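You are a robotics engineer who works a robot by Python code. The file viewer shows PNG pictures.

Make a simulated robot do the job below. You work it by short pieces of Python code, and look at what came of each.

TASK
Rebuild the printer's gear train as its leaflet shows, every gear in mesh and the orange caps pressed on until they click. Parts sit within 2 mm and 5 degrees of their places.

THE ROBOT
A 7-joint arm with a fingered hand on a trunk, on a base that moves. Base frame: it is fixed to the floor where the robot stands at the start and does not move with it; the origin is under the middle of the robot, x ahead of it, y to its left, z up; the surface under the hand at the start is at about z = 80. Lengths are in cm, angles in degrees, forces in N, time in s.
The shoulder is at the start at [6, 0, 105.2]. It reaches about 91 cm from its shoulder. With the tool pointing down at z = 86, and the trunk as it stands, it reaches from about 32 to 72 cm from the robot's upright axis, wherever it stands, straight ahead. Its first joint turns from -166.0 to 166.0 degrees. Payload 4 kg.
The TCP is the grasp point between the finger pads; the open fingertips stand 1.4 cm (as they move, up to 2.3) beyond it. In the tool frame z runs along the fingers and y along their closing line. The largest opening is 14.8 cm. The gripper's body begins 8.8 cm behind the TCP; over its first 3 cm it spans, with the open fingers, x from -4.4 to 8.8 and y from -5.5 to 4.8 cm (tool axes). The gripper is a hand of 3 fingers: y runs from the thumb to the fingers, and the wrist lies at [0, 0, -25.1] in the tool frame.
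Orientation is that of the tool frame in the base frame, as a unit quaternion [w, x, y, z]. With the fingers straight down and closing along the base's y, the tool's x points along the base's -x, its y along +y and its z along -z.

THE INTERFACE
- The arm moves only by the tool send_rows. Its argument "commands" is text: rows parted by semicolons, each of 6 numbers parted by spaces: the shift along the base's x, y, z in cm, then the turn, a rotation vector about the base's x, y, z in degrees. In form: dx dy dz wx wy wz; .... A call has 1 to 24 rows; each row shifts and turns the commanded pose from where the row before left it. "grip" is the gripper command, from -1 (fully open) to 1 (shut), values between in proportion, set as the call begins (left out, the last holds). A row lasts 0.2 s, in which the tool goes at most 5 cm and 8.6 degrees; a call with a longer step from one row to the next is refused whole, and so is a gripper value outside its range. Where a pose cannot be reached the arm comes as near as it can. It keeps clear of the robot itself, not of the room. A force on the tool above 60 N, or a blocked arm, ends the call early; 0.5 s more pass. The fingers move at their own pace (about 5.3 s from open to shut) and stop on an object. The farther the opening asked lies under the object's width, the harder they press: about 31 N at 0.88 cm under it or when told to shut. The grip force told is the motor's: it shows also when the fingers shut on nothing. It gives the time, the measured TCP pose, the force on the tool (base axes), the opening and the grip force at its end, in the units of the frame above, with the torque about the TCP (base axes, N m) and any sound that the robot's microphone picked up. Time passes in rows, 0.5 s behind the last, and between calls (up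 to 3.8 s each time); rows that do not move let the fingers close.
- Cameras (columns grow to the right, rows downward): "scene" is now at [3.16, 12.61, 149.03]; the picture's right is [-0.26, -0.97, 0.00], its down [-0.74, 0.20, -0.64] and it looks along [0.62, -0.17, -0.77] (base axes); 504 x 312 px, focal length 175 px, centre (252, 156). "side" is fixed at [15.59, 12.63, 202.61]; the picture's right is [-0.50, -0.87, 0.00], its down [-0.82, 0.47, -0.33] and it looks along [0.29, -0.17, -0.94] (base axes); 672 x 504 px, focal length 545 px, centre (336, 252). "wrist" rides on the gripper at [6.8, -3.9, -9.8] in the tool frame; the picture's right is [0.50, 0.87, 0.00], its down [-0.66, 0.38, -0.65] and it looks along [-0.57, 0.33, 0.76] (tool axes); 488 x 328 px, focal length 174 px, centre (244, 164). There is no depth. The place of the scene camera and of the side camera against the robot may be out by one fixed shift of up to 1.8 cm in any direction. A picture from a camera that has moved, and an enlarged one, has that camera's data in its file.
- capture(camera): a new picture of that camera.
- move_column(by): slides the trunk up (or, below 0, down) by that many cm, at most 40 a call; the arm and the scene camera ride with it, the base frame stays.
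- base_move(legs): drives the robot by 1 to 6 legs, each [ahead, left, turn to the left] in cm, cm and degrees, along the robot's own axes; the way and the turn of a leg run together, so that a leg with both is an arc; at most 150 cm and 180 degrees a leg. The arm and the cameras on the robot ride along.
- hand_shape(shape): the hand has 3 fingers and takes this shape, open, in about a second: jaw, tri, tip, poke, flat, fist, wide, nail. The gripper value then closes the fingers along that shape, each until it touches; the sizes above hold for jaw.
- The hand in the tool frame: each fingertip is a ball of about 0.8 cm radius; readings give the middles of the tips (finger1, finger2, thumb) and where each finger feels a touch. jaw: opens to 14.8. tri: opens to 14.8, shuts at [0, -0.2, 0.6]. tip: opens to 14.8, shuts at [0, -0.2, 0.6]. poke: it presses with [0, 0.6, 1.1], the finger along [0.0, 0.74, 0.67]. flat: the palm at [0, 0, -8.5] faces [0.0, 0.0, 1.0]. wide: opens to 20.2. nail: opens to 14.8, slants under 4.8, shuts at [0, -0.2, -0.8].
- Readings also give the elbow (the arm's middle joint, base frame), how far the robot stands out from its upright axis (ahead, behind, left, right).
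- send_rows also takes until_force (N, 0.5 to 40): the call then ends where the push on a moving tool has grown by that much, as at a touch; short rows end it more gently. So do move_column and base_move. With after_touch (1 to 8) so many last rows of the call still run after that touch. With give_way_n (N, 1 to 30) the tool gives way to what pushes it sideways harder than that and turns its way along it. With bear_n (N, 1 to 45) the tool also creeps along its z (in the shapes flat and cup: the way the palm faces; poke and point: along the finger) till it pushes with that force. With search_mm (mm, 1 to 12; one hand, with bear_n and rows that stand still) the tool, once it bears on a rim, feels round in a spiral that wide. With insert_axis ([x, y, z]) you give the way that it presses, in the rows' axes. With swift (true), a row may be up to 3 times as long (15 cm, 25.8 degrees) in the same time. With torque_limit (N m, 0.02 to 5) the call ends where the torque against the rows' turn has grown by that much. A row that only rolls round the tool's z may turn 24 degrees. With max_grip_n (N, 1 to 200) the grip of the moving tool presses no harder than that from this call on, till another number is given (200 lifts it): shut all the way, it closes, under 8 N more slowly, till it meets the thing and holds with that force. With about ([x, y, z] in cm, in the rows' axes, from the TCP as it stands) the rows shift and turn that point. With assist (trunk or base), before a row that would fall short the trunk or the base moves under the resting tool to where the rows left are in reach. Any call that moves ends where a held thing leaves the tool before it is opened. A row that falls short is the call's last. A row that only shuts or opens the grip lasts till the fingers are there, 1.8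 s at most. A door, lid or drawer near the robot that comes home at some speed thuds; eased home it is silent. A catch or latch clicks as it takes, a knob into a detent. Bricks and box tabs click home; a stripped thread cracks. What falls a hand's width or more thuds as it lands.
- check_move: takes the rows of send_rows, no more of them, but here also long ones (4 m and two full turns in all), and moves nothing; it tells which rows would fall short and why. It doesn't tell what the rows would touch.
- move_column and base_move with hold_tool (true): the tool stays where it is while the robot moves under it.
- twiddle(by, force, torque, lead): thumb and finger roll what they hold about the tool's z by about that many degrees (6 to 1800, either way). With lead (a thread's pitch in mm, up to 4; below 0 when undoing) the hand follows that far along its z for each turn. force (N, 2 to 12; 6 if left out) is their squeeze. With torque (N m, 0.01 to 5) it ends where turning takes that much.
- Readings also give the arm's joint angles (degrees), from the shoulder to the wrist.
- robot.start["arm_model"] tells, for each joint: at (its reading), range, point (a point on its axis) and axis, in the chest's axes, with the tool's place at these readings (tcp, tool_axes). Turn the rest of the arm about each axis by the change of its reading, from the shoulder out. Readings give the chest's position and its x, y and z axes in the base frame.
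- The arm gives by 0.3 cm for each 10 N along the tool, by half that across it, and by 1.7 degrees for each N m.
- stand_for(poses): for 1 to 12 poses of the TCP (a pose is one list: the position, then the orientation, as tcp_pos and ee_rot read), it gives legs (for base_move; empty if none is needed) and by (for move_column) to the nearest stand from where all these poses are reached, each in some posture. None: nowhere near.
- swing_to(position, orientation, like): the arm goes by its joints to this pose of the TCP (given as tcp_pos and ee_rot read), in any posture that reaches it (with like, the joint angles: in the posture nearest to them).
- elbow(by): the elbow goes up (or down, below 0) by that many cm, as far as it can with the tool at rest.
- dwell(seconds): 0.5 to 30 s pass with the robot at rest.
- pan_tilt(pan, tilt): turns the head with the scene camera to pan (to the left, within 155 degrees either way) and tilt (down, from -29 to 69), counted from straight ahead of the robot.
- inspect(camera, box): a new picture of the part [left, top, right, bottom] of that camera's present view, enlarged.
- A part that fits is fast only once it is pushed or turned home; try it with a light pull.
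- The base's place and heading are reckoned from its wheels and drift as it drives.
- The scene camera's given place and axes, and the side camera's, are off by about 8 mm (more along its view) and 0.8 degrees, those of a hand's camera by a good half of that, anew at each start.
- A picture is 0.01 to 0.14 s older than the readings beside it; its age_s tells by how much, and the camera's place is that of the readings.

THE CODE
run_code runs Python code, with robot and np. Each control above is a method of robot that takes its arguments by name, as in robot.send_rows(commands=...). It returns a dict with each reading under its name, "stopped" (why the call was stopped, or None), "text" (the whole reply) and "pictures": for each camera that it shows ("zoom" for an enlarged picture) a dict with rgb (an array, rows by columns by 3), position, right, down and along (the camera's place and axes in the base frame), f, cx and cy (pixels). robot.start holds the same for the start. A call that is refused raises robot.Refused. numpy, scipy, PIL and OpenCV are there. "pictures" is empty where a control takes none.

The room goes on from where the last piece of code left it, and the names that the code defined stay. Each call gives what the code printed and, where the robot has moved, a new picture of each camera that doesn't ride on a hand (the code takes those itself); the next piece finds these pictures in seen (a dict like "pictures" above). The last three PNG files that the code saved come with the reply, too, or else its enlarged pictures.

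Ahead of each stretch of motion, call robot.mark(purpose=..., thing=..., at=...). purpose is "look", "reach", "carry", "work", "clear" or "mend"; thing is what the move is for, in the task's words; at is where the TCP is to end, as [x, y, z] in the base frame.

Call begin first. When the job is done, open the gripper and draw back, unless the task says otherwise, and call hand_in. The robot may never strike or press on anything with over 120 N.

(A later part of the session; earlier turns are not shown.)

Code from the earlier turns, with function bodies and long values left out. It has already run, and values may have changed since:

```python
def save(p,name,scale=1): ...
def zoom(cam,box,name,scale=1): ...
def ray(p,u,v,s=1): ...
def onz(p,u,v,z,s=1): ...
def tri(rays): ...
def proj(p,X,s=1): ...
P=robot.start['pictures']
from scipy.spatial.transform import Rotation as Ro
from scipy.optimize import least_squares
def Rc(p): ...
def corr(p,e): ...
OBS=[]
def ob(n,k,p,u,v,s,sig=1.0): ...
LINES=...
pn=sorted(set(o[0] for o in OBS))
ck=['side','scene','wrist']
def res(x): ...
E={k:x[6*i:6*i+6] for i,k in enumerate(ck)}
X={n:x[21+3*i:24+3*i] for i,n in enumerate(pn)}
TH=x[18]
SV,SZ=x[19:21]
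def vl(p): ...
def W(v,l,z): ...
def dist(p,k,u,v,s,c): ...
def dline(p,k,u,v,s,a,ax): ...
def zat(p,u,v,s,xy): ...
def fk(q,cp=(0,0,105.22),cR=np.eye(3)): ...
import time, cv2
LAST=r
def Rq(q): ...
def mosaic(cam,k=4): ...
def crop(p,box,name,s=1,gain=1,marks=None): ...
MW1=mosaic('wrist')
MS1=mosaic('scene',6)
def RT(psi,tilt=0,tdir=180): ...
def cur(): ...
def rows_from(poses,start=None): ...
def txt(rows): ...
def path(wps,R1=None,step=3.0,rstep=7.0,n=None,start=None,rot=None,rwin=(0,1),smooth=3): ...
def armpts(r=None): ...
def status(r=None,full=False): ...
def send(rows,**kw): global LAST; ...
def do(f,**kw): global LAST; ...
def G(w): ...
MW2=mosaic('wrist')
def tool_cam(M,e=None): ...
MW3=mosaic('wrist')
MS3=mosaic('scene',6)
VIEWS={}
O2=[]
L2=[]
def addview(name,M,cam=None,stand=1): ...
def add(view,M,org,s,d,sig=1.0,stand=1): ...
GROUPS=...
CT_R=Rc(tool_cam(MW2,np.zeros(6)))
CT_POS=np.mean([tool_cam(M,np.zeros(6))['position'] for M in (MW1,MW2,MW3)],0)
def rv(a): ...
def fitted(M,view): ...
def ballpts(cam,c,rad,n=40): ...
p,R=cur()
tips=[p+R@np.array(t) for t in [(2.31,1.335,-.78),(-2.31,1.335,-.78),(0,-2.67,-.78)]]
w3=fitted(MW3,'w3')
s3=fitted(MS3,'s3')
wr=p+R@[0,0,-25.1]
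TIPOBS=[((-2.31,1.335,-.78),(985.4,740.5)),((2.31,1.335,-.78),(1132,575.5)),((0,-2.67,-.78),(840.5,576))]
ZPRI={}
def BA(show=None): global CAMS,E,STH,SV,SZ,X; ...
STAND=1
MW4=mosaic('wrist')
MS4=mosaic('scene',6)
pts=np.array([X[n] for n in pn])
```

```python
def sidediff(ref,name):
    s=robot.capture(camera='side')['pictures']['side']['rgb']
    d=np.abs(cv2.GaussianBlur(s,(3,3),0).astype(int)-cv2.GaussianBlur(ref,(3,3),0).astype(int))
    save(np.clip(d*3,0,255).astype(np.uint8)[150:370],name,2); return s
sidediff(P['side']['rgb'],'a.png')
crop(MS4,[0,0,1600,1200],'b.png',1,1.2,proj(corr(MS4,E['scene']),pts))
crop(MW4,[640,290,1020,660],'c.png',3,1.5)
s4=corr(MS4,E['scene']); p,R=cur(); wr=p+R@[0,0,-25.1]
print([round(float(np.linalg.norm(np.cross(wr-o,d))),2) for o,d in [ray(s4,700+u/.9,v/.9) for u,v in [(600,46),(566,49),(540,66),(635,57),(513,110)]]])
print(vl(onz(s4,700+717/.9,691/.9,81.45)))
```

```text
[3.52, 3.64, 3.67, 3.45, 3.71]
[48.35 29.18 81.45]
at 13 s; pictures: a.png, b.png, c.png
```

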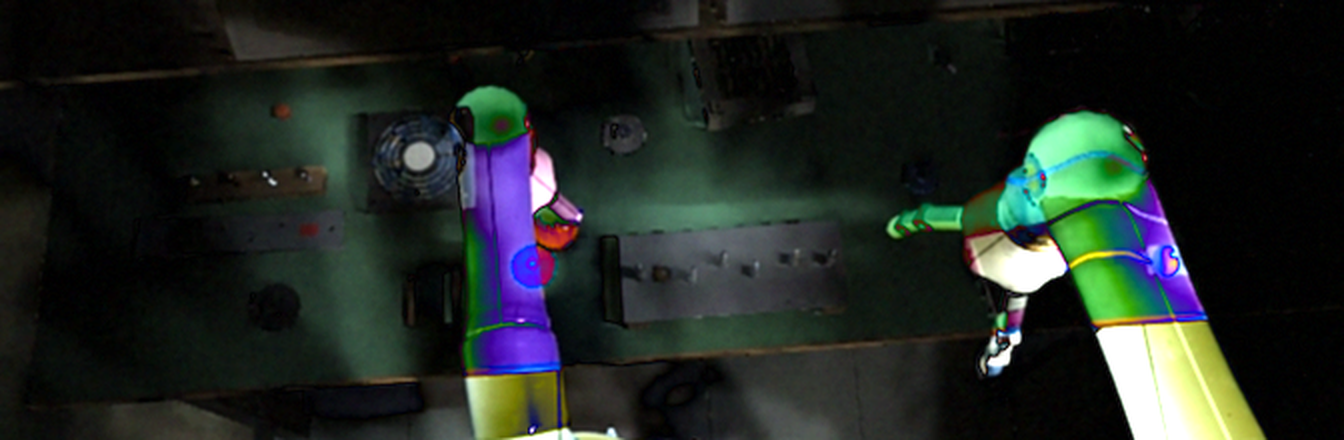

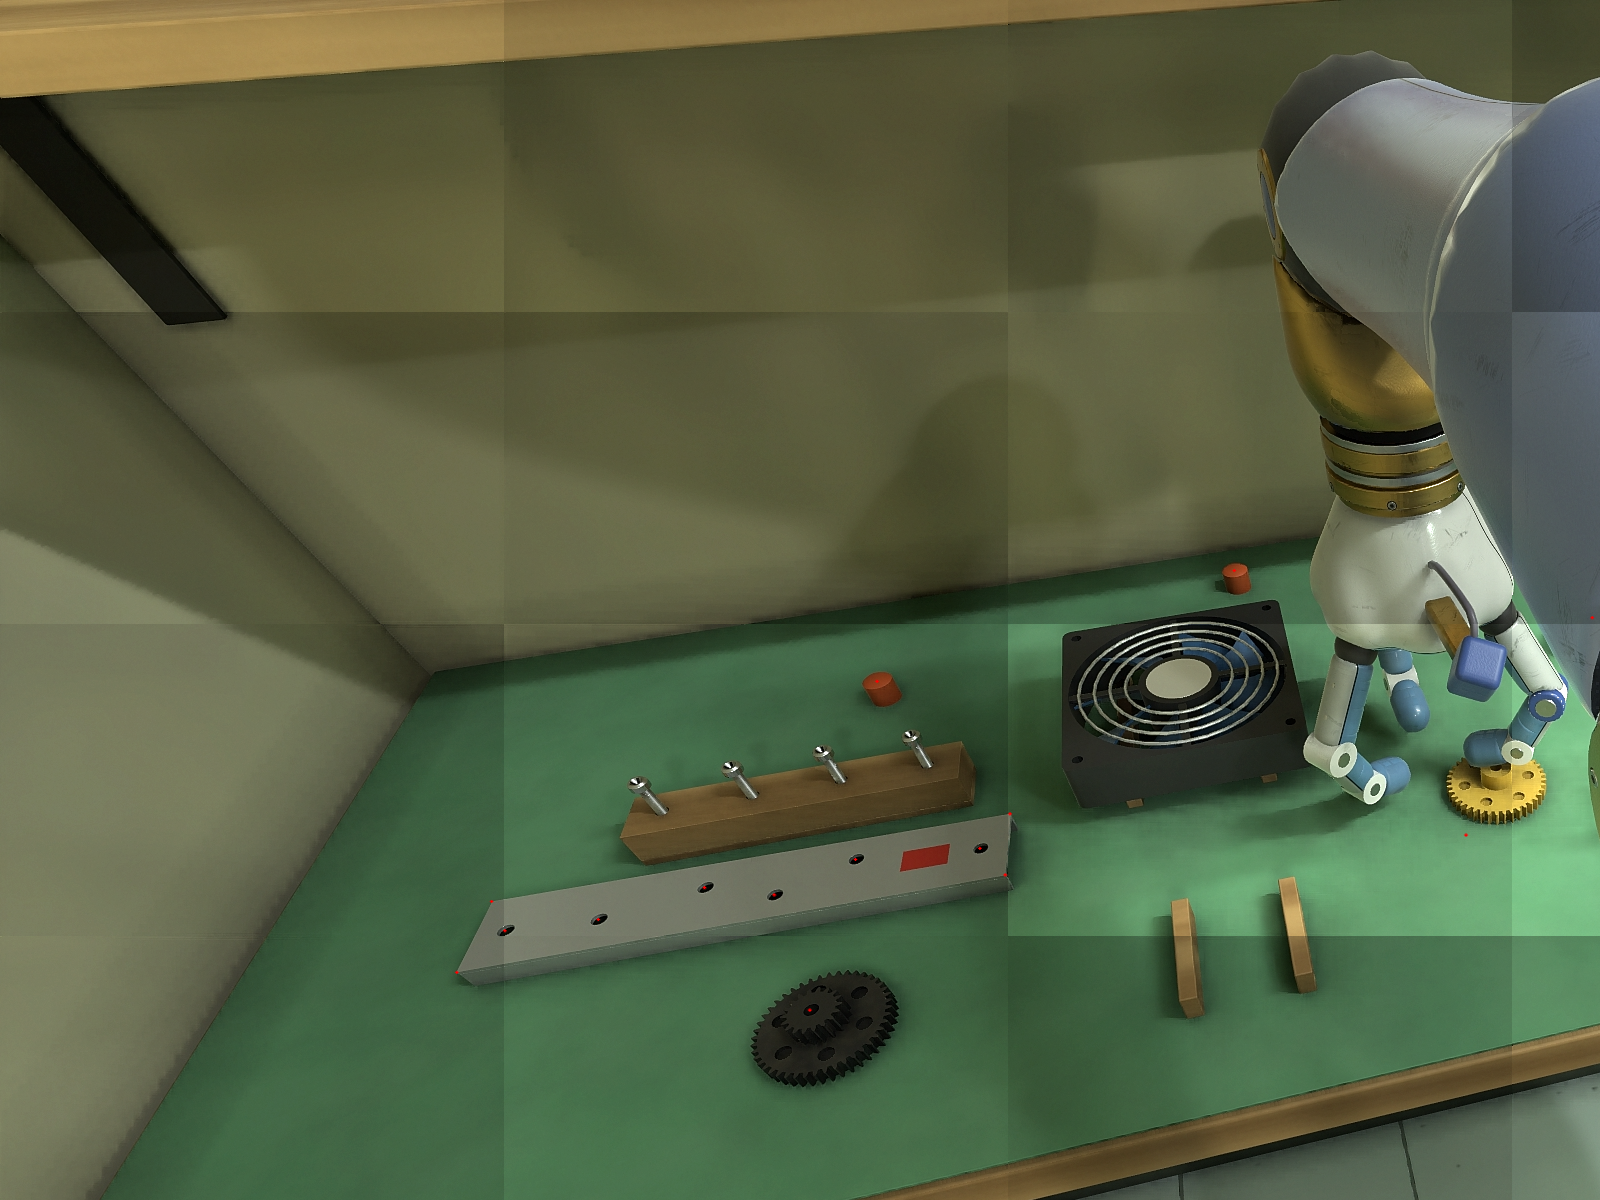

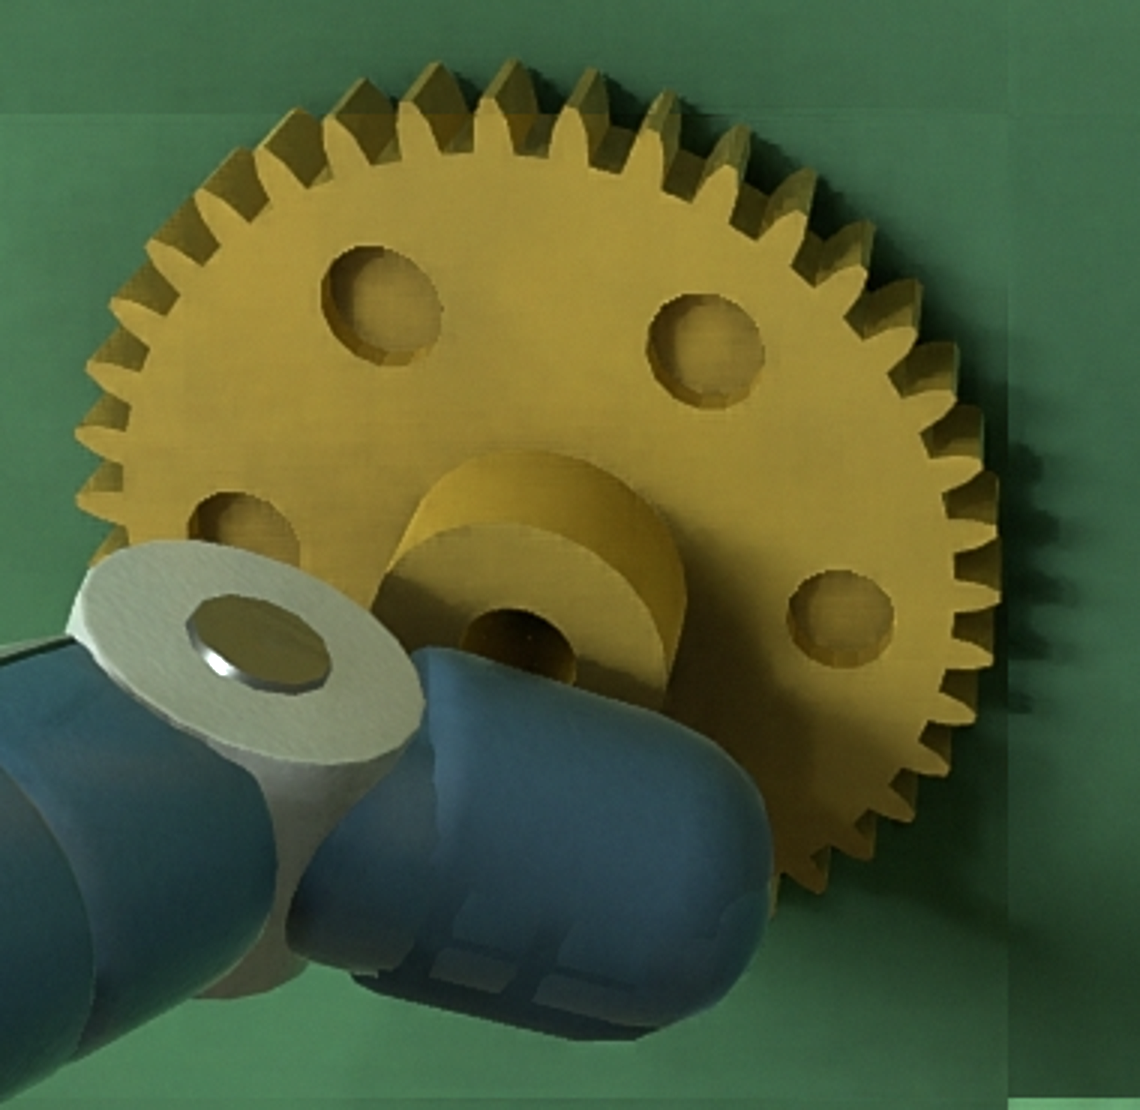

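```python
add('s4',MS4,(0,0),1,dict(gK=(811,1010),hL=(981,848),hW=(856.5,859),hK=(775,895),hY=(705.5,887.5),hB=(599,919),hR=(506,930),cap1=(878.5,681),cap2=(1234.5,570),b4=(458,973),b2=(1011,814)),1.3)
for u,v in [(0,97),(600,54),(1200,11)]: L2.append(('s4',(u-MS4['cx'])/MS4['f'],(v-MS4['cy'])/MS4['f']))
ZPRI['gY']=(81.47,.1)
BA(['gW','pW','cFL','gY','cap1','cap2'])
def circ(Q):
    Q=np.array(Q)[:,:2]; s=np.linalg.lstsq(np.c_[2*Q,np.ones(len(Q))],(Q**2).sum(1),rcond=None)[0]; c=s[:2]; d=np.linalg.norm(Q-c,axis=1); return c,d.mean(),d.std()
w4=corr(MW4,E['wrist'])
T=[(77,500),(76,433),(87,366),(110,302),(146,243),(195,191),(256,150),(326,120),(404,103),(487,98),(572,107),(655,130),(735,165),(806,213),(868,271),(918,333),(955,398),(982,465),(996,533),(1000,600),(993,660),(976,719),(948,772)]
Hh=[(375,598),(400,555),(440,530),(495,521),(560,537),(620,580),(660,640),(668,690)]; Bo=[(462,640),(480,615),(512,608),(555,625),(577,665)]
f=lambda L,z:np.array([vl(onz(w4,640+u/3,290+v/3,z)) for u,v in L])
print('hub',circ(f(Hh,81.45)),'bore',circ(f(Bo,81.45)))
for z in (80.4,80.5,80.6): print(z,circ(f(T,z)))
Q=f(T,80.5); c=circ(Q)[0]; a=np.unwrap(np.arctan2(Q[:,1]-c[1],Q[:,0]-c[0])); print('N',2*np.pi/np.polyfit(np.arange(len(a)),a,1)[0])
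print([zat(w4,640+b[0]/3,290+b[1]/3,1,onz(w4,640+t[0]/3,290+t[1]/3,80.5)) for b,t in zip([(364,79),(438,62),(514,59),(594,69),(671,91),(745,126)],T[7:13])])
w3=fitted(MW3,'w3')
Tm=[(549,505),(588,509),(624,533),(647,569),(654,609),(644,647),(617,676),(582,688),(543,683),(508,662),(484,629),(476,588),(485,550),(512,519)]
Q=np.array([vl(onz(w3,620+u/2,70+v/2,X['mot'][2]-.05)) for u,v in Tm]); c,r_,s_=circ(Q); a=np.arctan2(Q[:,1]-c[1],Q[:,0]-c[0]); print('motor',c,r_,s_,np.degrees(a),np.degrees(np.angle(np.exp(14j*a).mean()))/14)
for a,b in [('mot','pW'),('pW','pK'),('pK','pY'),('pY','pB'),('pL','pR'),('hL','hR')]:
    d=vl(X[b]-X[a]); print(a,b,np.linalg.norm(d[:2]),np.degrees(np.arctan2(d[1],d[0])))
for n,u,v in [('pW',620+267/2,70+467/2),('pK',1182/2,200+343/2),('pY',750/2,200+191/2),('pB',319/2,200+240/2),('pL',620+814/2,70+727/2)]: print(n,'shoulder z',zat(w3,u,v,1,X[n]),'tip',X[n][2])
```

```text
{'side': array([ 0.2 ,  1.07,  1.35, -0.2 , -0.26,  0.43]), 'scene': array([ 0.32,  0.14,  0.47, -0.3 , -0.4 ,  1.  ]), 'wrist': array([-0.14,  0.29, -0.23, -0.34, -0.18,  0.33])} sd wrist [0.04 0.04 0.1  0.08 0.11 0.14] 
shelf -25.879166857340888 [ 55.62 110.49] [0.12 0.1 ] drift [-0.01  0.19 -0.1 ] rms 0.5117656023102353
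w1 [-0.01  0.04 -0.05 -0.    0.06 -0.03]
s1 [ 0.02 -0.01  0.01  0.01  0.02  0.01]
s4 [-0.01  0.   -0.01 -0.   -0.01 -0.  ]
outliers [('pW', 'w1', array([-0.32,  2.81]))]
cFL [45.81 21.74 83.56] [0.08 0.06 0.08]
cap1 [66.17 61.27 81.02] [0.16 0.15 0.11]
cap2 [71.8  40.28 81.02] [0.13 0.13 0.11]
gW [59.58 20.29 81.46] [0.09 0.08 0.09]
gY [44.09 31.86 81.45] [0.1  0.07 0.08]
pW [40.04 13.81 88.12] [0.08 0.05 0.08]
hub (array([48.33, 29.31]), np.float64(0.8090177671296235), np.float64(0.01135491488168897)) bore (array([48.32, 29.32]), np.float64(0.31426898773653905), np.float64(0.0021175894692689132))
80.4 (array([48.39, 29.29]), np.float64(2.6520695017296467), np.float64(0.004978513952890985))
80.5 (array([48.34, 29.31]), np.float64(2.6283444556698616), np.float64(0.004933976857327676))
80.6 (array([48.29, 29.33]), np.float64(2.6046194096098256), np.float64(0.0048894397617646355))
N -39.89200388695402
[np.float64(79.74251695741334), np.float64(79.73707848959228), np.float64(79.78800651875171), np.float64(79.81452369852096), np.float64(79.83024050767153), np.float64(79.86231643156064)]
motor [40.8  17.12] 0.9698835348182532 0.007544030788753536 [-168.1   167.97  142.05  115.98   90.39   64.71   37.98   12.87  -13.39  -39.94  -65.75  -92.07 -116.85 -143.16] 12.335068707552923
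mot pW 3.3771865732761888 -103.1522164523737
pW pK 3.7705195513251324 -66.52922681646157
pK pY 3.620219712656735 -112.66343481910702
pY pB 4.492882241424897 -78.52276926889758
pL pR 21.12017812535808 -90.46035261979962
hL hR 21.236596026051245 88.12873265649083
pW shoulder z 83.82913458539434 tip 88.11743888724303
pK shoulder z 84.67117561601452 tip 88.1115706392152
pY shoulder z 85.51874091179113 tip 88.1215568122123
pB shoulder z 85.53419521817867 tip 88.12121922584471
pL shoulder z 87.35670651511224 tip 88.39226686088966
at 13 s; pictures: none, as the robot has not moved
```

```python
p,R=cur(); Rg=RT(187)
poses=[(W(50.35,31.95,81.75),R),(W(51.1,31.0,81.85),Rg),(W(52.0,29.9,81.8),Rg),(W(52.8,28.85,81.4),Rg),(W(53.4,28.1,81.0),Rg)]
send(rows_from(poses))
MW5=mosaic('wrist')
crop(MW5,[0,0,1952,1312],'a.png',.7,1.2,proj(corr(MW5,E['wrist']),np.array([X[n] for n in pn])))
```

```text
t 14.3 stop: None | vlz [53.31 28.27 80.69] psi 187.07 zaxis deg [0.11 0.35] F [-0.54 -0.26  0.1 ] T [-0.03  0.02  0.  ] w 3.79 ff 0.0
   tips [[2.31, 1.23, -0.82], [-2.3, 1.31, -0.7], [0.06, -2.66, -0.73]] q [-36.8, 12.8, -42.0, 88.3, 9.0, 82.0, -72.6] chest z 74.42 elbow [ 20.81  30.6  106.49] wrist [ 53.22  28.17 105.85] slope 7.8
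   > joints allow a turn about the tool's z of: [280.0, -100.0]
at 14 s; pictures: scene, side, a.png
```

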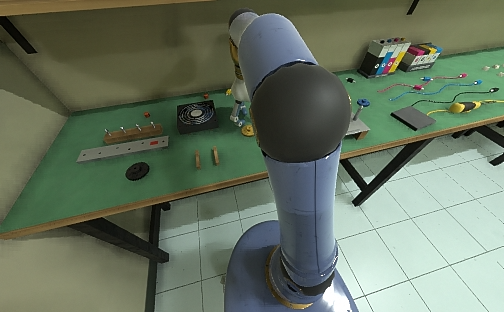

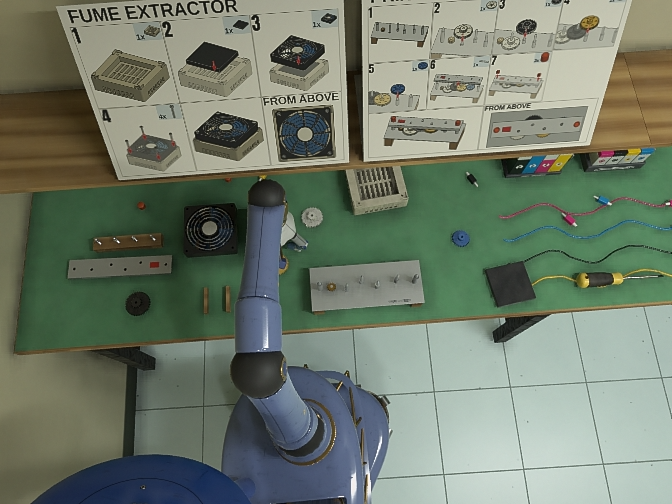

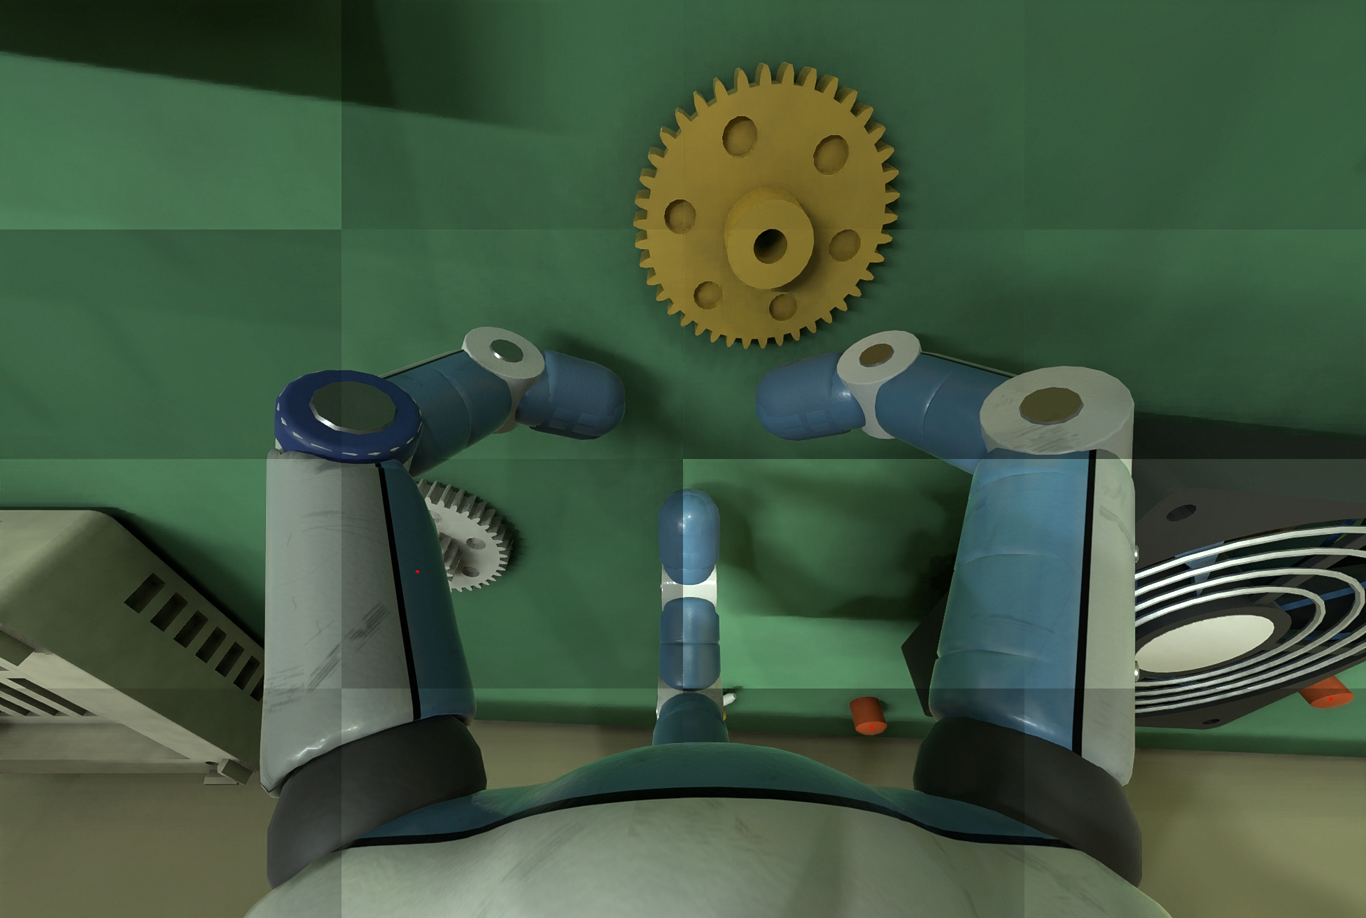

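```python
robot.mark(purpose='reach',thing='white gear',at=[float(a) for a in W(59.58,20.29,80.6)])
send(path([W(59.58,20.29,80.8)],RT(187),n=12),until_force=4)
MW6=mosaic('wrist')
crop(MW6,[640,380,1340,860],'a.png',2,1.3,proj(corr(MW6,E['wrist']),[X['gW'],np.r_[cur()[0][:2],81.45]]))
zoom('scene',[190,0,330,87],'b.png',2)
```

```text
t 18.8 stop: None | vlz [59.75 20.21 80.93] psi 186.96 zaxis deg [ 0.   -0.11] F [-1.25  0.29  0.3 ] T [ 0.03  0.01 -0.01] w 3.79 ff 0.1
   tips [[2.31, 1.23, -0.82], [-2.3, 1.31, -0.7], [0.06, -2.66, -0.73]] q [-18.6, 27.1, -41.2, 70.1, 17.4, 88.8, -86.5] chest z 74.42 elbow [ 28.74  30.   103.21] wrist [ 59.77  20.26 106.01] slope 1.1
   > joints allow a turn about the tool's z of: [280.0, -90.0]
at 19 s; pictures: scene, side, a.png, b.png
```

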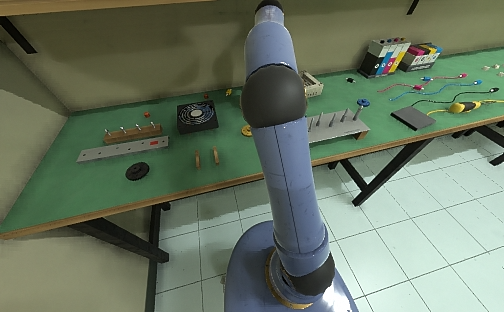

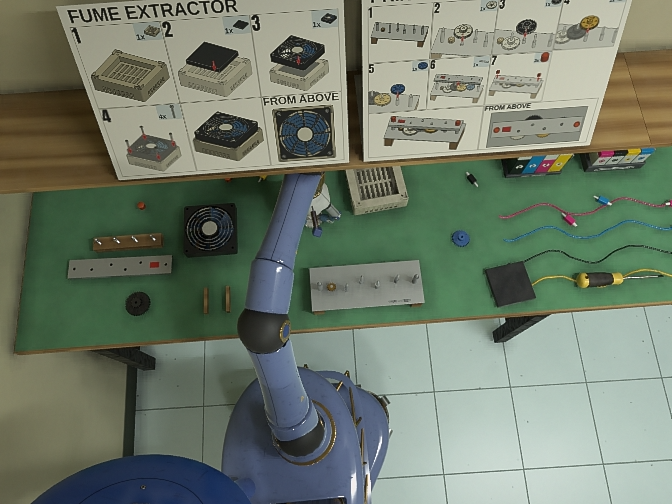

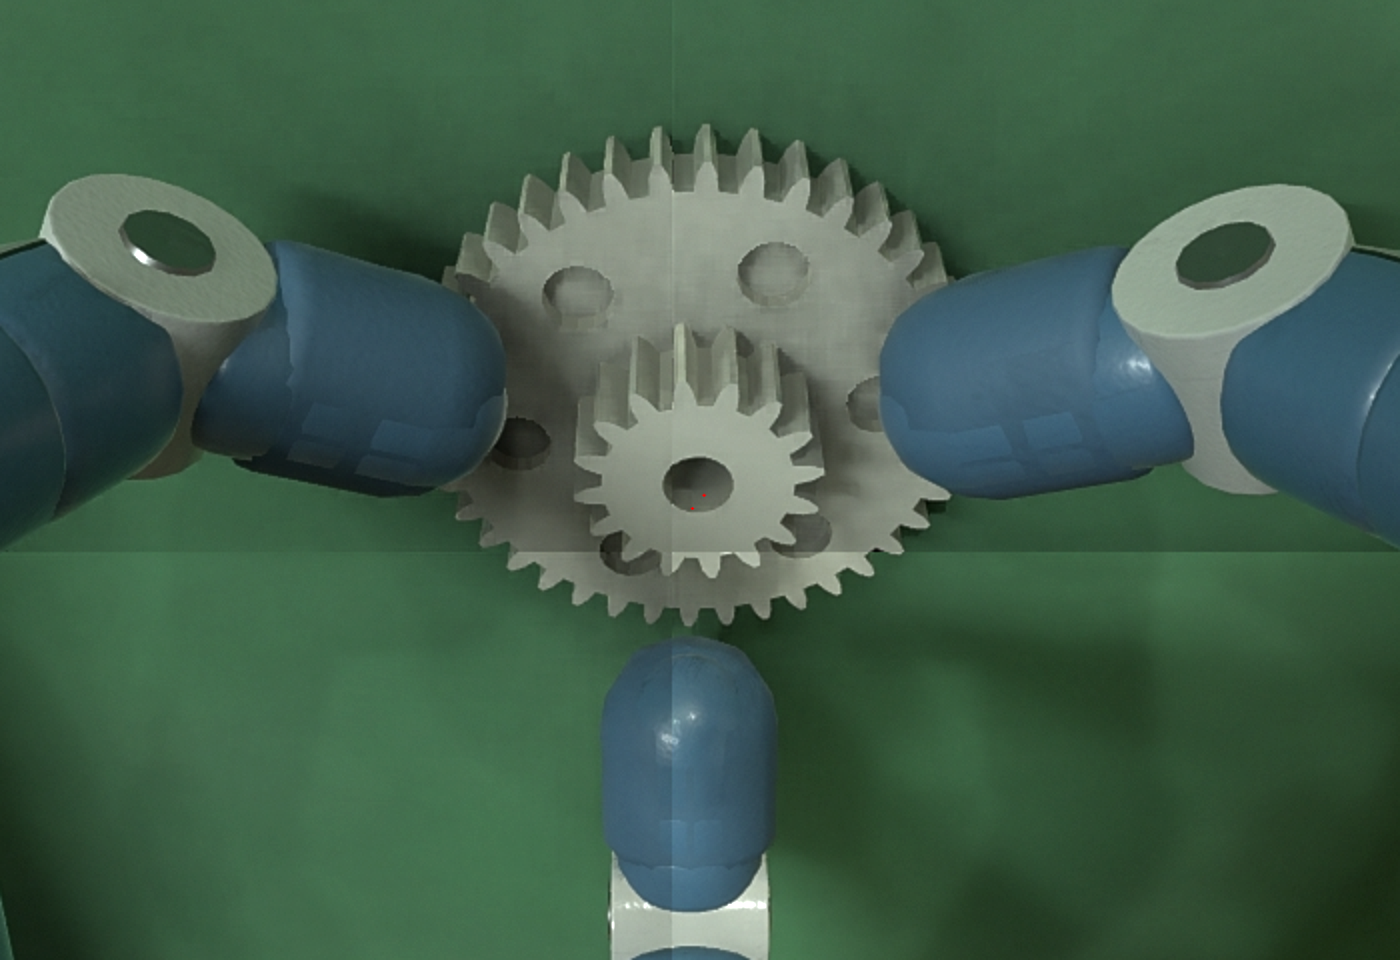

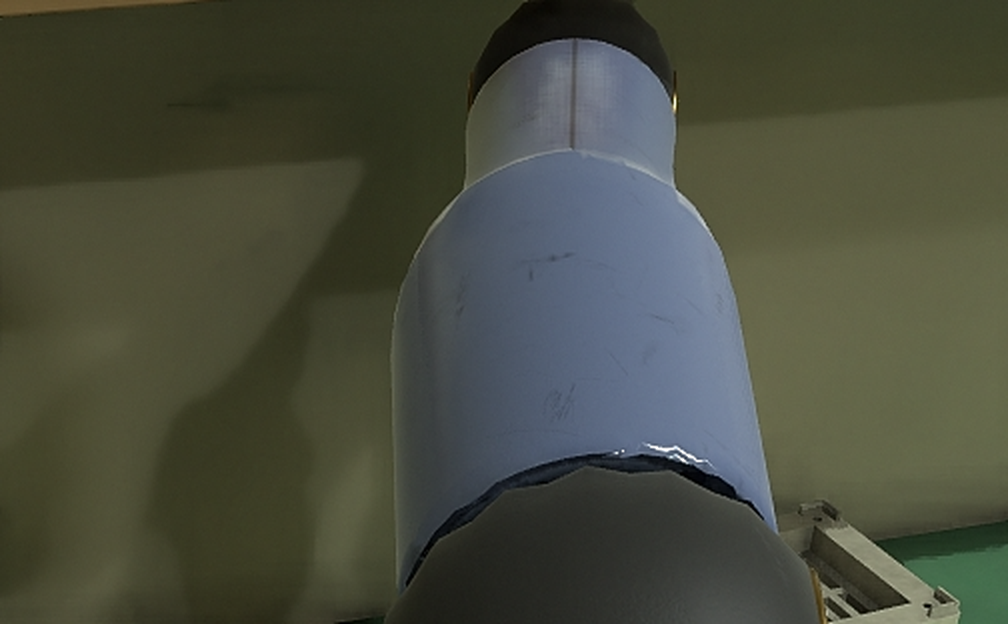

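```python
def TC():
    e=E['wrist']; R=CT_R@rv(e[3:]); return dict(position=CT_POS+CT_R@e[:3],right=R[:,0],down=R[:,1],along=R[:,2],f=694.8,cx=976.,cy=656.)
print(np.mean([tool_cam(M,np.zeros(6))['position'] for M in (MW1,MW2,MW3,MW4,MW5,MW6)],0),CT_POS)
def px(L,org,s): return np.array(L,float)/s+org
FL=np.diag([1.,-1,-1])
def fitgear(tips,bore,N,c0=(0,0,.2),cam=None,Rb=FL,H=.95,level=None):
    cam=cam or TC(); Rr=(N+2)*.0625
    def model(x):
        R=rv([x[3],x[4],0])@Rb; a=np.radians(x[5])+np.arange(N)*2*np.pi/N
        return x[:3]+(np.c_[Rr*np.cos(a),Rr*np.sin(a),0*a])@R.T,x[:3]+R@[0,0,H],R
    def res(x):
        T_,B,_=model(x); q=proj(cam,T_); d=q[None]-tips[:,None]; k=np.linalg.norm(d,axis=2).argmin(1)
        r=list(d[np.arange(len(tips)),k].ravel())
        if bore is not None: r+=list(2*(proj(cam,B)-bore))
        if level: r+=list(x[3:5]*level)
        return np.array(r)
    s=min((least_squares(res,np.r_[c0,0,0,ph]) for ph in np.arange(4)*90/N),key=lambda s:s.cost); x=s.x
    print('gear centre(disc top)',x[:3],'tilt',x[3:5],'phase %.2f'%(x[5]%(360/N)),'rms %.2f'%np.sqrt(np.mean(s.fun**2)))
    return dict(c=x[:3],R=model(x)[2]@rv([0,0,x[5]]),N=N,tips=model(x)[0])
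T=px([(706,163),(660,166),(613,175),(567,192),(528,215),(490,244),(755,166),(803,179),(848,196),(889,222),(923,251),(688,627),(727,625),(650,624),(612,616),(574,604),(541,589),(767,619),(804,608),(839,594),(873,575),(929,527),(456,518)],(640,380),2)
g=fitgear(T,px((698,484),(640,380),2),40); p,R=cur(); print(vl(p+R@g['c']),vl(R@g['c']))
```

```text
[ 6.78 -3.84 -9.71] [ 6.69 -3.86 -9.66]
gear centre(disc top) [-0.02  0.09  0.7 ] tilt [-0.58 -0.74] phase 1.39 rms 0.82
[59.8  20.28 80.23] [ 0.06  0.08 -0.7 ]
at 19 s; pictures: none, as the robot has not moved
```

```python
d=W(.06,.08,0)
rows=[np.r_[d+[0,0,-.2],0,0,0]]+[[0,0,-.08,0,0,0]]*9
send(rows,until_force=2,grip=G(3.0))
```

```text
t 20.4 stop: stopped in row 6: the force on the tool changed by as much as was asked; the commanded pose now lies on the row's line, as far along as the tool got | vlz [59.69 20.46 80.73] psi 186.96 zaxis deg [0.23 0.  ] F [0.01 0.67 4.2 ] T [-0.03  0.08 -0.02] w 2.99 ff 0.1
   tips [[1.97, 1.17, -0.8], [-1.98, 1.1, -0.8], [0.05, -2.32, -0.82]] q [-18.9, 26.8, -41.1, 70.9, 17.2, 88.1, -86.3] chest z 74.42 elbow [ 28.61  30.15 103.2 ] wrist [ 59.63  20.38 105.81] slope 1.6
   > touch: [[1.7, 0.9, -0.07], [-1.47, 1.15, -0.05], [0.04, -2.18, -0.05]]
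   > joints allow a turn about the tool's z of: [280.0, -90.0]
   > stopped in row 6: the force on the tool changed by as much as was asked; the commanded pose now lies on the row's line, as far along as the tool got
at 20 s; pictures: scene, side
```

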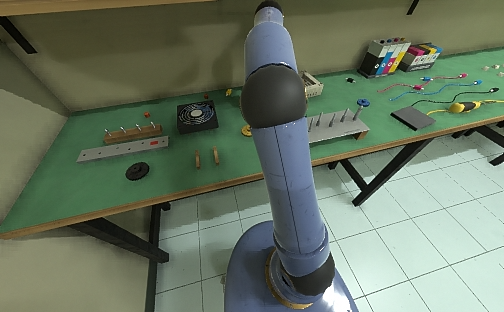

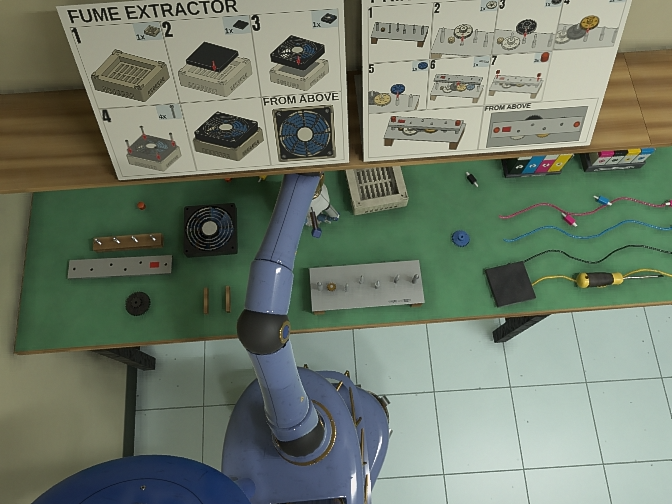

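```python
MW7=mosaic('wrist')
send([[0,0,.08,0,0,0]]+[[0]*6]*4,grip=1,max_grip_n=12)
MW8=mosaic('wrist')
crop(MW7,[740,400,1240,780],'a.png',2.5,1.3)
crop(MW8,[740,400,1240,780],'b.png',2.5,1.3)
```

```text
t 22.4 stop: None | vlz [59.71 20.42 80.52] psi 186.96 zaxis deg [ 0.12 -0.11] F [ 0.8  -0.06  1.8 ] T [-0.04  0.02  0.01] w 1.93 ff 12.0
   tips [[1.43, 0.82, -0.91], [-1.29, 0.71, -0.92], [-0.01, -1.78, -0.91]] q [-18.9, 26.8, -41.0, 71.0, 17.2, 88.0, -86.3] chest z 74.42 elbow [ 28.61  30.15 103.2 ] wrist [ 59.67  20.42 105.73] slope 1.8
   > mean force: [0.21, -0.22, 1.14]
   > touch: [[1.08, 0.4, -0.69], [-0.81, 0.45, -0.9], [0.07, -1.35, -0.89]]
   > joints allow a turn about the tool's z of: [280.0, -90.0]
at 22 s; pictures: scene, side, a.png, b.png
```

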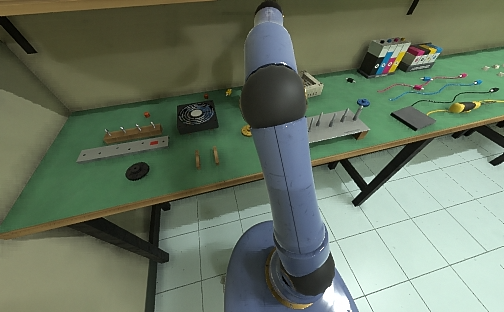

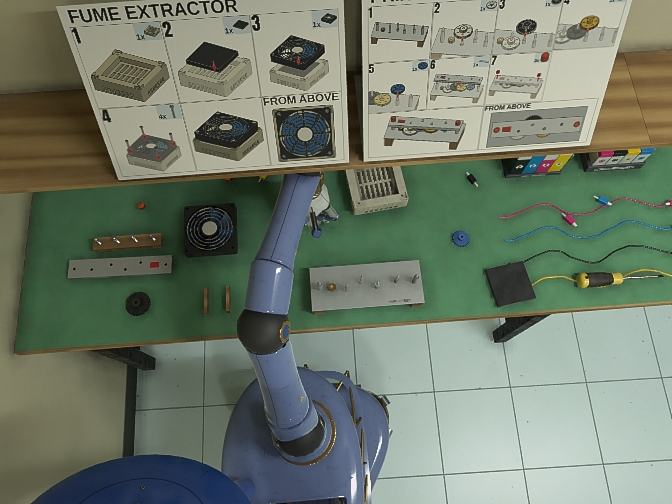

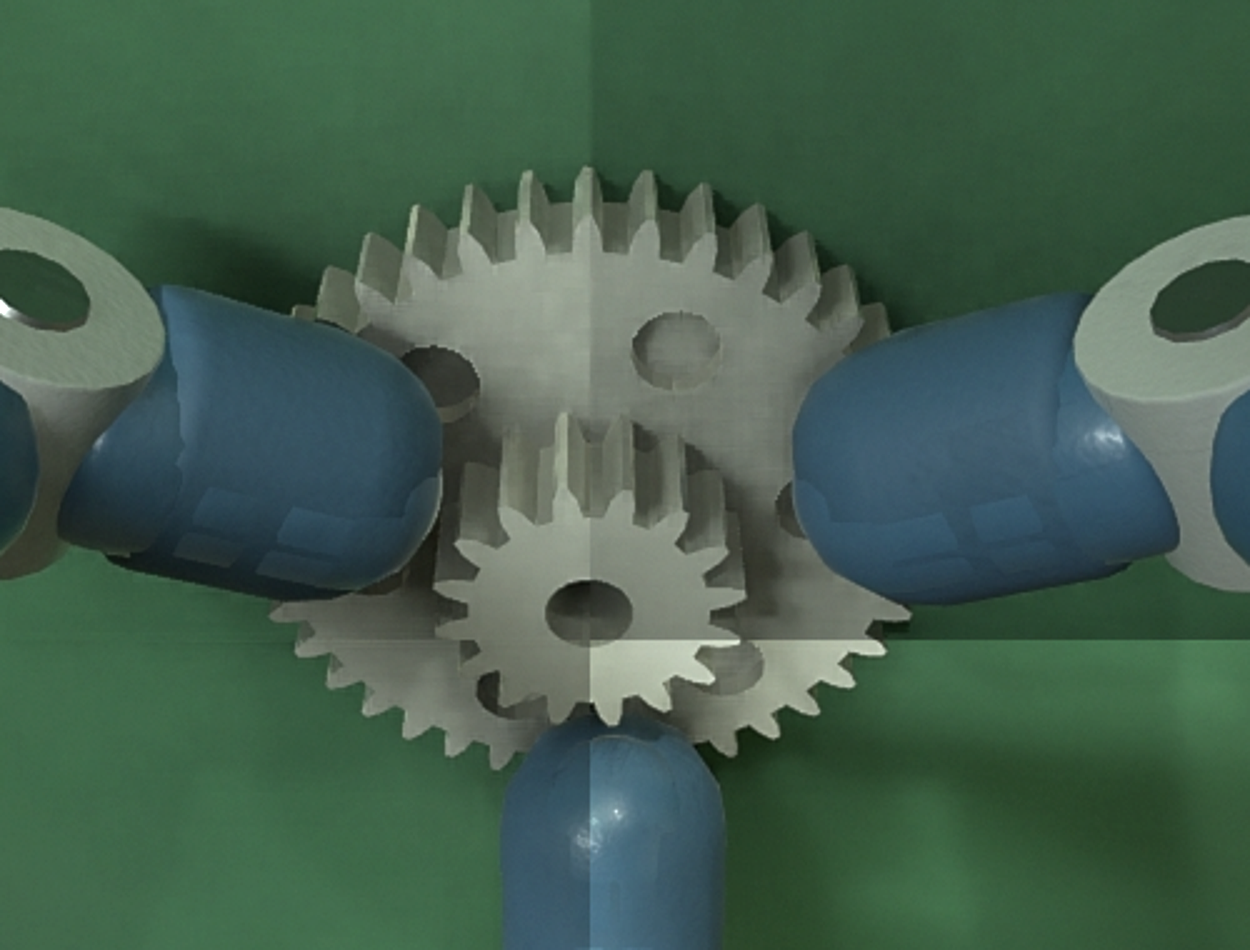

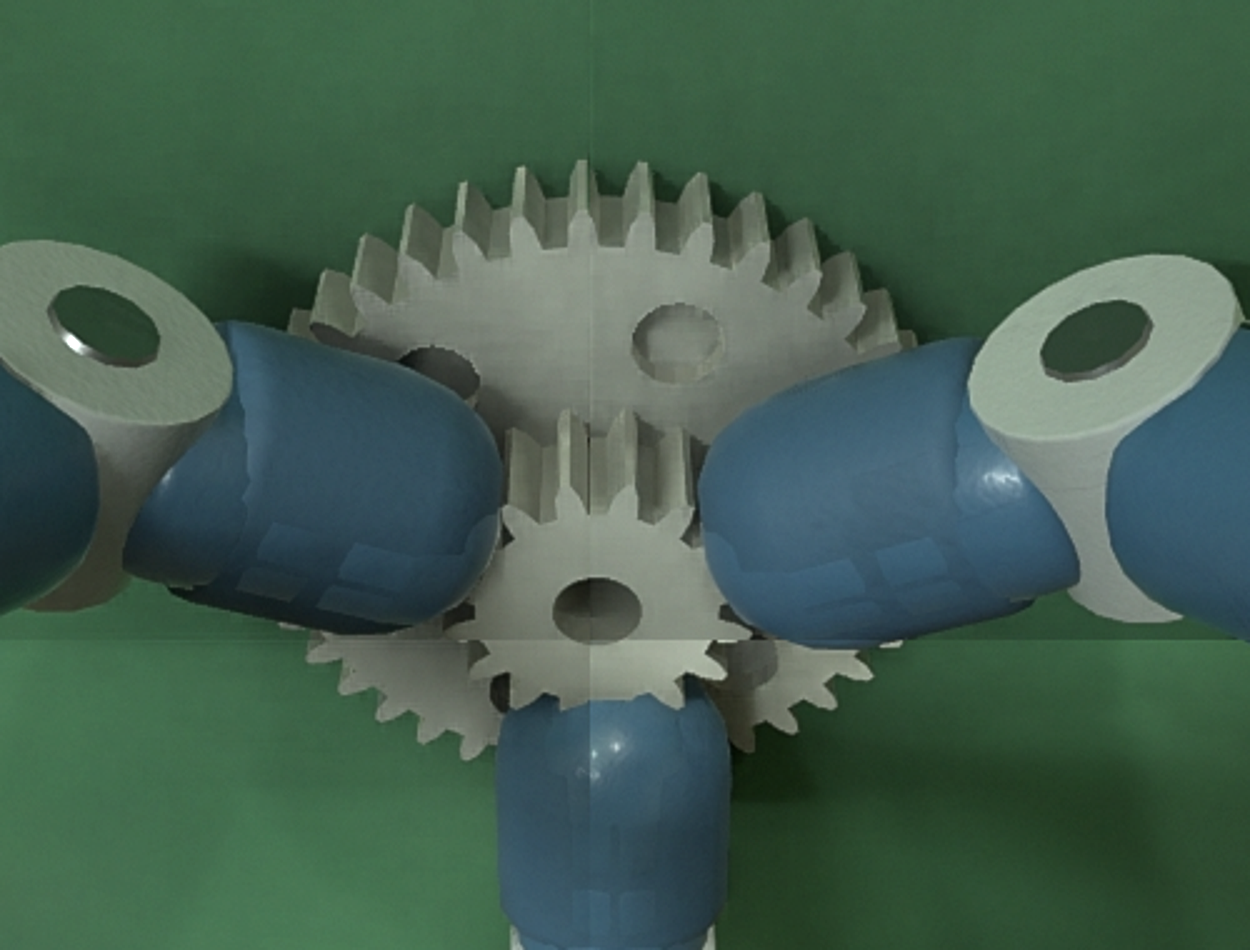

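```python
allM=(MW1,MW2,MW3,MW4,MW5,MW6,MW7,MW8)
a=np.array([tool_cam(M,np.zeros(6))['position'] for M in allM]); print(a.mean(0),a.std(0))
print(np.array([armpts(M['state'])[0]-M['state']['tcp_pos'] for M in allM]))
CT_POS=np.array([6.77,-3.89,-9.76])
o=(740,400)
g7=fitgear(px([(587,218),(526,221),(466,233),(409,256),(356,287),(648,221),(710,235),(768,257),(821,288),(861,324),(270,616),(295,654),(327,687),(364,715),(404,739),(448,757),(495,769),(733,756),(778,738),(818,714),(855,686),(886,652),(912,615)],o,2.5),px((589,613),o,2.5),40)
g8=fitgear(px([(581,213),(518,217),(458,233),(400,258),(352,291),(644,215),(707,226),(767,246),(820,274),(865,311),(306,661),(340,694),(377,721),(419,743),(464,760),(752,752),(796,733),(836,707),(872,677)],o,2.5),px((597,610),o,2.5),40)
print(np.mean(LAST['fingertips'],0),circ(LAST['fingertips']))
```

```text
[ 6.77 -3.85 -9.71] [0.12 0.08 0.08]
[[ 0.04  0.01  0.1 ]
 [ 0.06 -0.01 -0.03]
 [ 0.02 -0.1  -0.15]
 [ 0.07  0.12  0.06]
 [ 0.04  0.04  0.09]
 [ 0.05 -0.01  0.01]
 [-0.02 -0.14  0.01]
 [ 0.02 -0.06  0.14]]
gear centre(disc top) [-0.28 -0.02  0.25] tilt [-0.22  0.29] phase 2.96 rms 0.81
gear centre(disc top) [-0.19 -0.01  0.17] tilt [-0.16  0.19] phase 5.03 rms 1.00
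[ 0.04 -0.08 -0.91] (array([ 0.11, -0.15]), np.float64(1.6382299349212743), np.float64(3.6259732146947156e-16))
at 22 s; pictures: none, as the robot has not moved
```

```python
EP=E['wrist'][:3]+CT_R.T@np.array([.25,-.08,-.25]); print(EP)
# add the held gear as a tool-frame observation (several rim points)
tc=TC()
for t in g8['tips'][::5]: TIPOBS.append((t+[.25,-.08,-.25],proj(tc,t)))
for t in g7['tips'][::5]: TIPOBS.append((t+[.25,-.08,-.27],proj(tc,t)))
ZPRI['gY']=(81.68,.06)
BA(['gW','pW','pK','pY','pB','pL','pR','cFL','gY','mot'])
def ang(v): v=vl(v); return np.degrees(np.arctan2(v[1],v[0]))
def wrap(a,p): return (a+p/2)%p-p/2
def psi_for(g,want,psi0):
    a=ang(RT(psi0)@g['R'][:,0]); return psi0+wrap(want-a,360/g['N'])
psi=psi_for(g8,76.85,184); print(psi)
tg=X['pW'].copy(); tg[2]=90.6
robot.mark(purpose='carry',thing='white gear',at=[float(tg[0]),float(tg[1]),84.8])
p,R=cur(); a=vl(p)
r1=np.array([[0,0,.35,0,0,0]]); st=(p+[0,0,.35],R)
r2=path([W(53.5,20.3,81.1),W(50.3,19.5,82.6),W(48.8,18,88),W(46,16.5,91.7),tg],RT(psi),n=20,start=st,rwin=(.3,1))
cs=st[0]+np.cumsum(r2[:,:3],0); print(np.array([[*vl(c),np.hypot(max(0,SV-vl(c)[0]),max(0,SZ-c[2]-25.1))-3.7] for c in cs]))
```

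```text
[-0.09  0.26 -0.59]
{'side': array([ 0.32,  1.16,  1.04, -0.21, -0.27,  0.38]), 'scene': array([ 0.41,  0.19,  0.14, -0.29, -0.43,  0.95]), 'wrist': array([-0.11,  0.27, -0.54, -0.34, -0.13,  0.29])} sd wrist [0.02 0.03 0.06 0.08 0.1  0.12] 
shelf -25.810276691900686 [ 55.43 110.7 ] [0.11 0.08] drift [ 0.02  0.28 -0.1 ] rms 0.539190423190797
w1 [ 0.    0.06 -0.04 -0.01  0.08 -0.03]
s1 [ 0.02 -0.01  0.01  0.01  0.01  0.01]
s4 [-0.01  0.   -0.01 -0.   -0.01 -0.  ]
outliers [('pW', 'w1', array([-0.25,  2.83]))]
cFL [45.59 21.75 83.77] [0.06 0.05 0.06]
gW [59.37 20.31 81.67] [0.08 0.07 0.07]
gY [43.85 31.87 81.66] [0.07 0.06 0.05]
mot [40.59 17.1  84.97] [0.06 0.04 0.07]
pB [40.84  2.6  88.33] [0.06 0.04 0.05]
pK [41.33 10.35 88.32] [0.05 0.04 0.05]
pL [40.62 19.69 88.6 ] [0.06 0.04 0.06]
pR [40.47 -1.45 88.6 ] [0.06 0.05 0.06]
pW [39.83 13.81 88.32] [0.05 0.04 0.05]
pY [39.94  7.   88.33] [0.05 0.04 0.05]
182.81941770959304
[[59.06 20.41 80.89  1.01]
 [58.2  20.39 80.93  0.98]
 [57.14 20.37 80.97  0.94]
 [55.92 20.35 81.01  0.89]
 [54.56 20.31 81.09  0.9 ]
 [53.11 20.15 81.39  1.11]
 [51.67 19.84 81.96  1.54]
 [50.45 19.43 82.98  1.93]
 [49.78 18.98 84.47  2.07]
 [49.33 18.53 86.08  2.4 ]
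 [48.74 18.06 87.63  2.99]
 [47.96 17.56 89.05  3.78]
 [47.02 17.05 90.31  4.72]
 [45.82 16.46 91.13  5.92]
 [44.5  15.85 91.39  7.24]
 [43.26 15.3  91.21  8.48]
 [42.15 14.82 91.01  9.58]
 [41.2  14.4  90.84 10.54]
 [40.41 14.06 90.7  11.32]
 [39.83 13.81 90.6  11.91]]
at 22 s; pictures: none, as the robot has not moved
```

```python
send(np.vstack([r1,r2]))
MW9=mosaic('wrist')
PLATE=['cFL','cFR','cNR','cNL','pL','pW','pK','pY','pB','pR','mot']
crop(MW9,[0,0,1952,1312],'a.png',.7,1.2,proj(corr(MW9,E['wrist']),[X[n] for n in PLATE]))
crop(MW9,[740,400,1240,780],'b.png',2.5,1.3)
```

```text
t 27.1 stop: None | vlz [39.86 13.65 90.72] psi 182.81 zaxis deg [0.12 0.11] F [ 0.39 -0.59 -0.1 ] T [ 0.04 -0.05  0.04] w 1.92 ff 12.0
   tips [[1.43, 0.82, -0.91], [-1.29, 0.71, -0.92], [-0.01, -1.78, -0.91]] q [-24.2, -9.1, -41.1, 89.5, -6.0, 97.4, -80.0] chest z 74.42 elbow [  9.61  23.63 108.21] wrist [ 39.95  13.66 115.85] slope -7.4
   > touch: [[0.88, 0.44, -0.8], [-0.77, 0.49, -0.85], [0.06, -1.42, -0.88]]
   > joints allow a turn about the tool's z of: [250.0, -130.0]
at 27 s; pictures: scene, side, a.png, b.png
```

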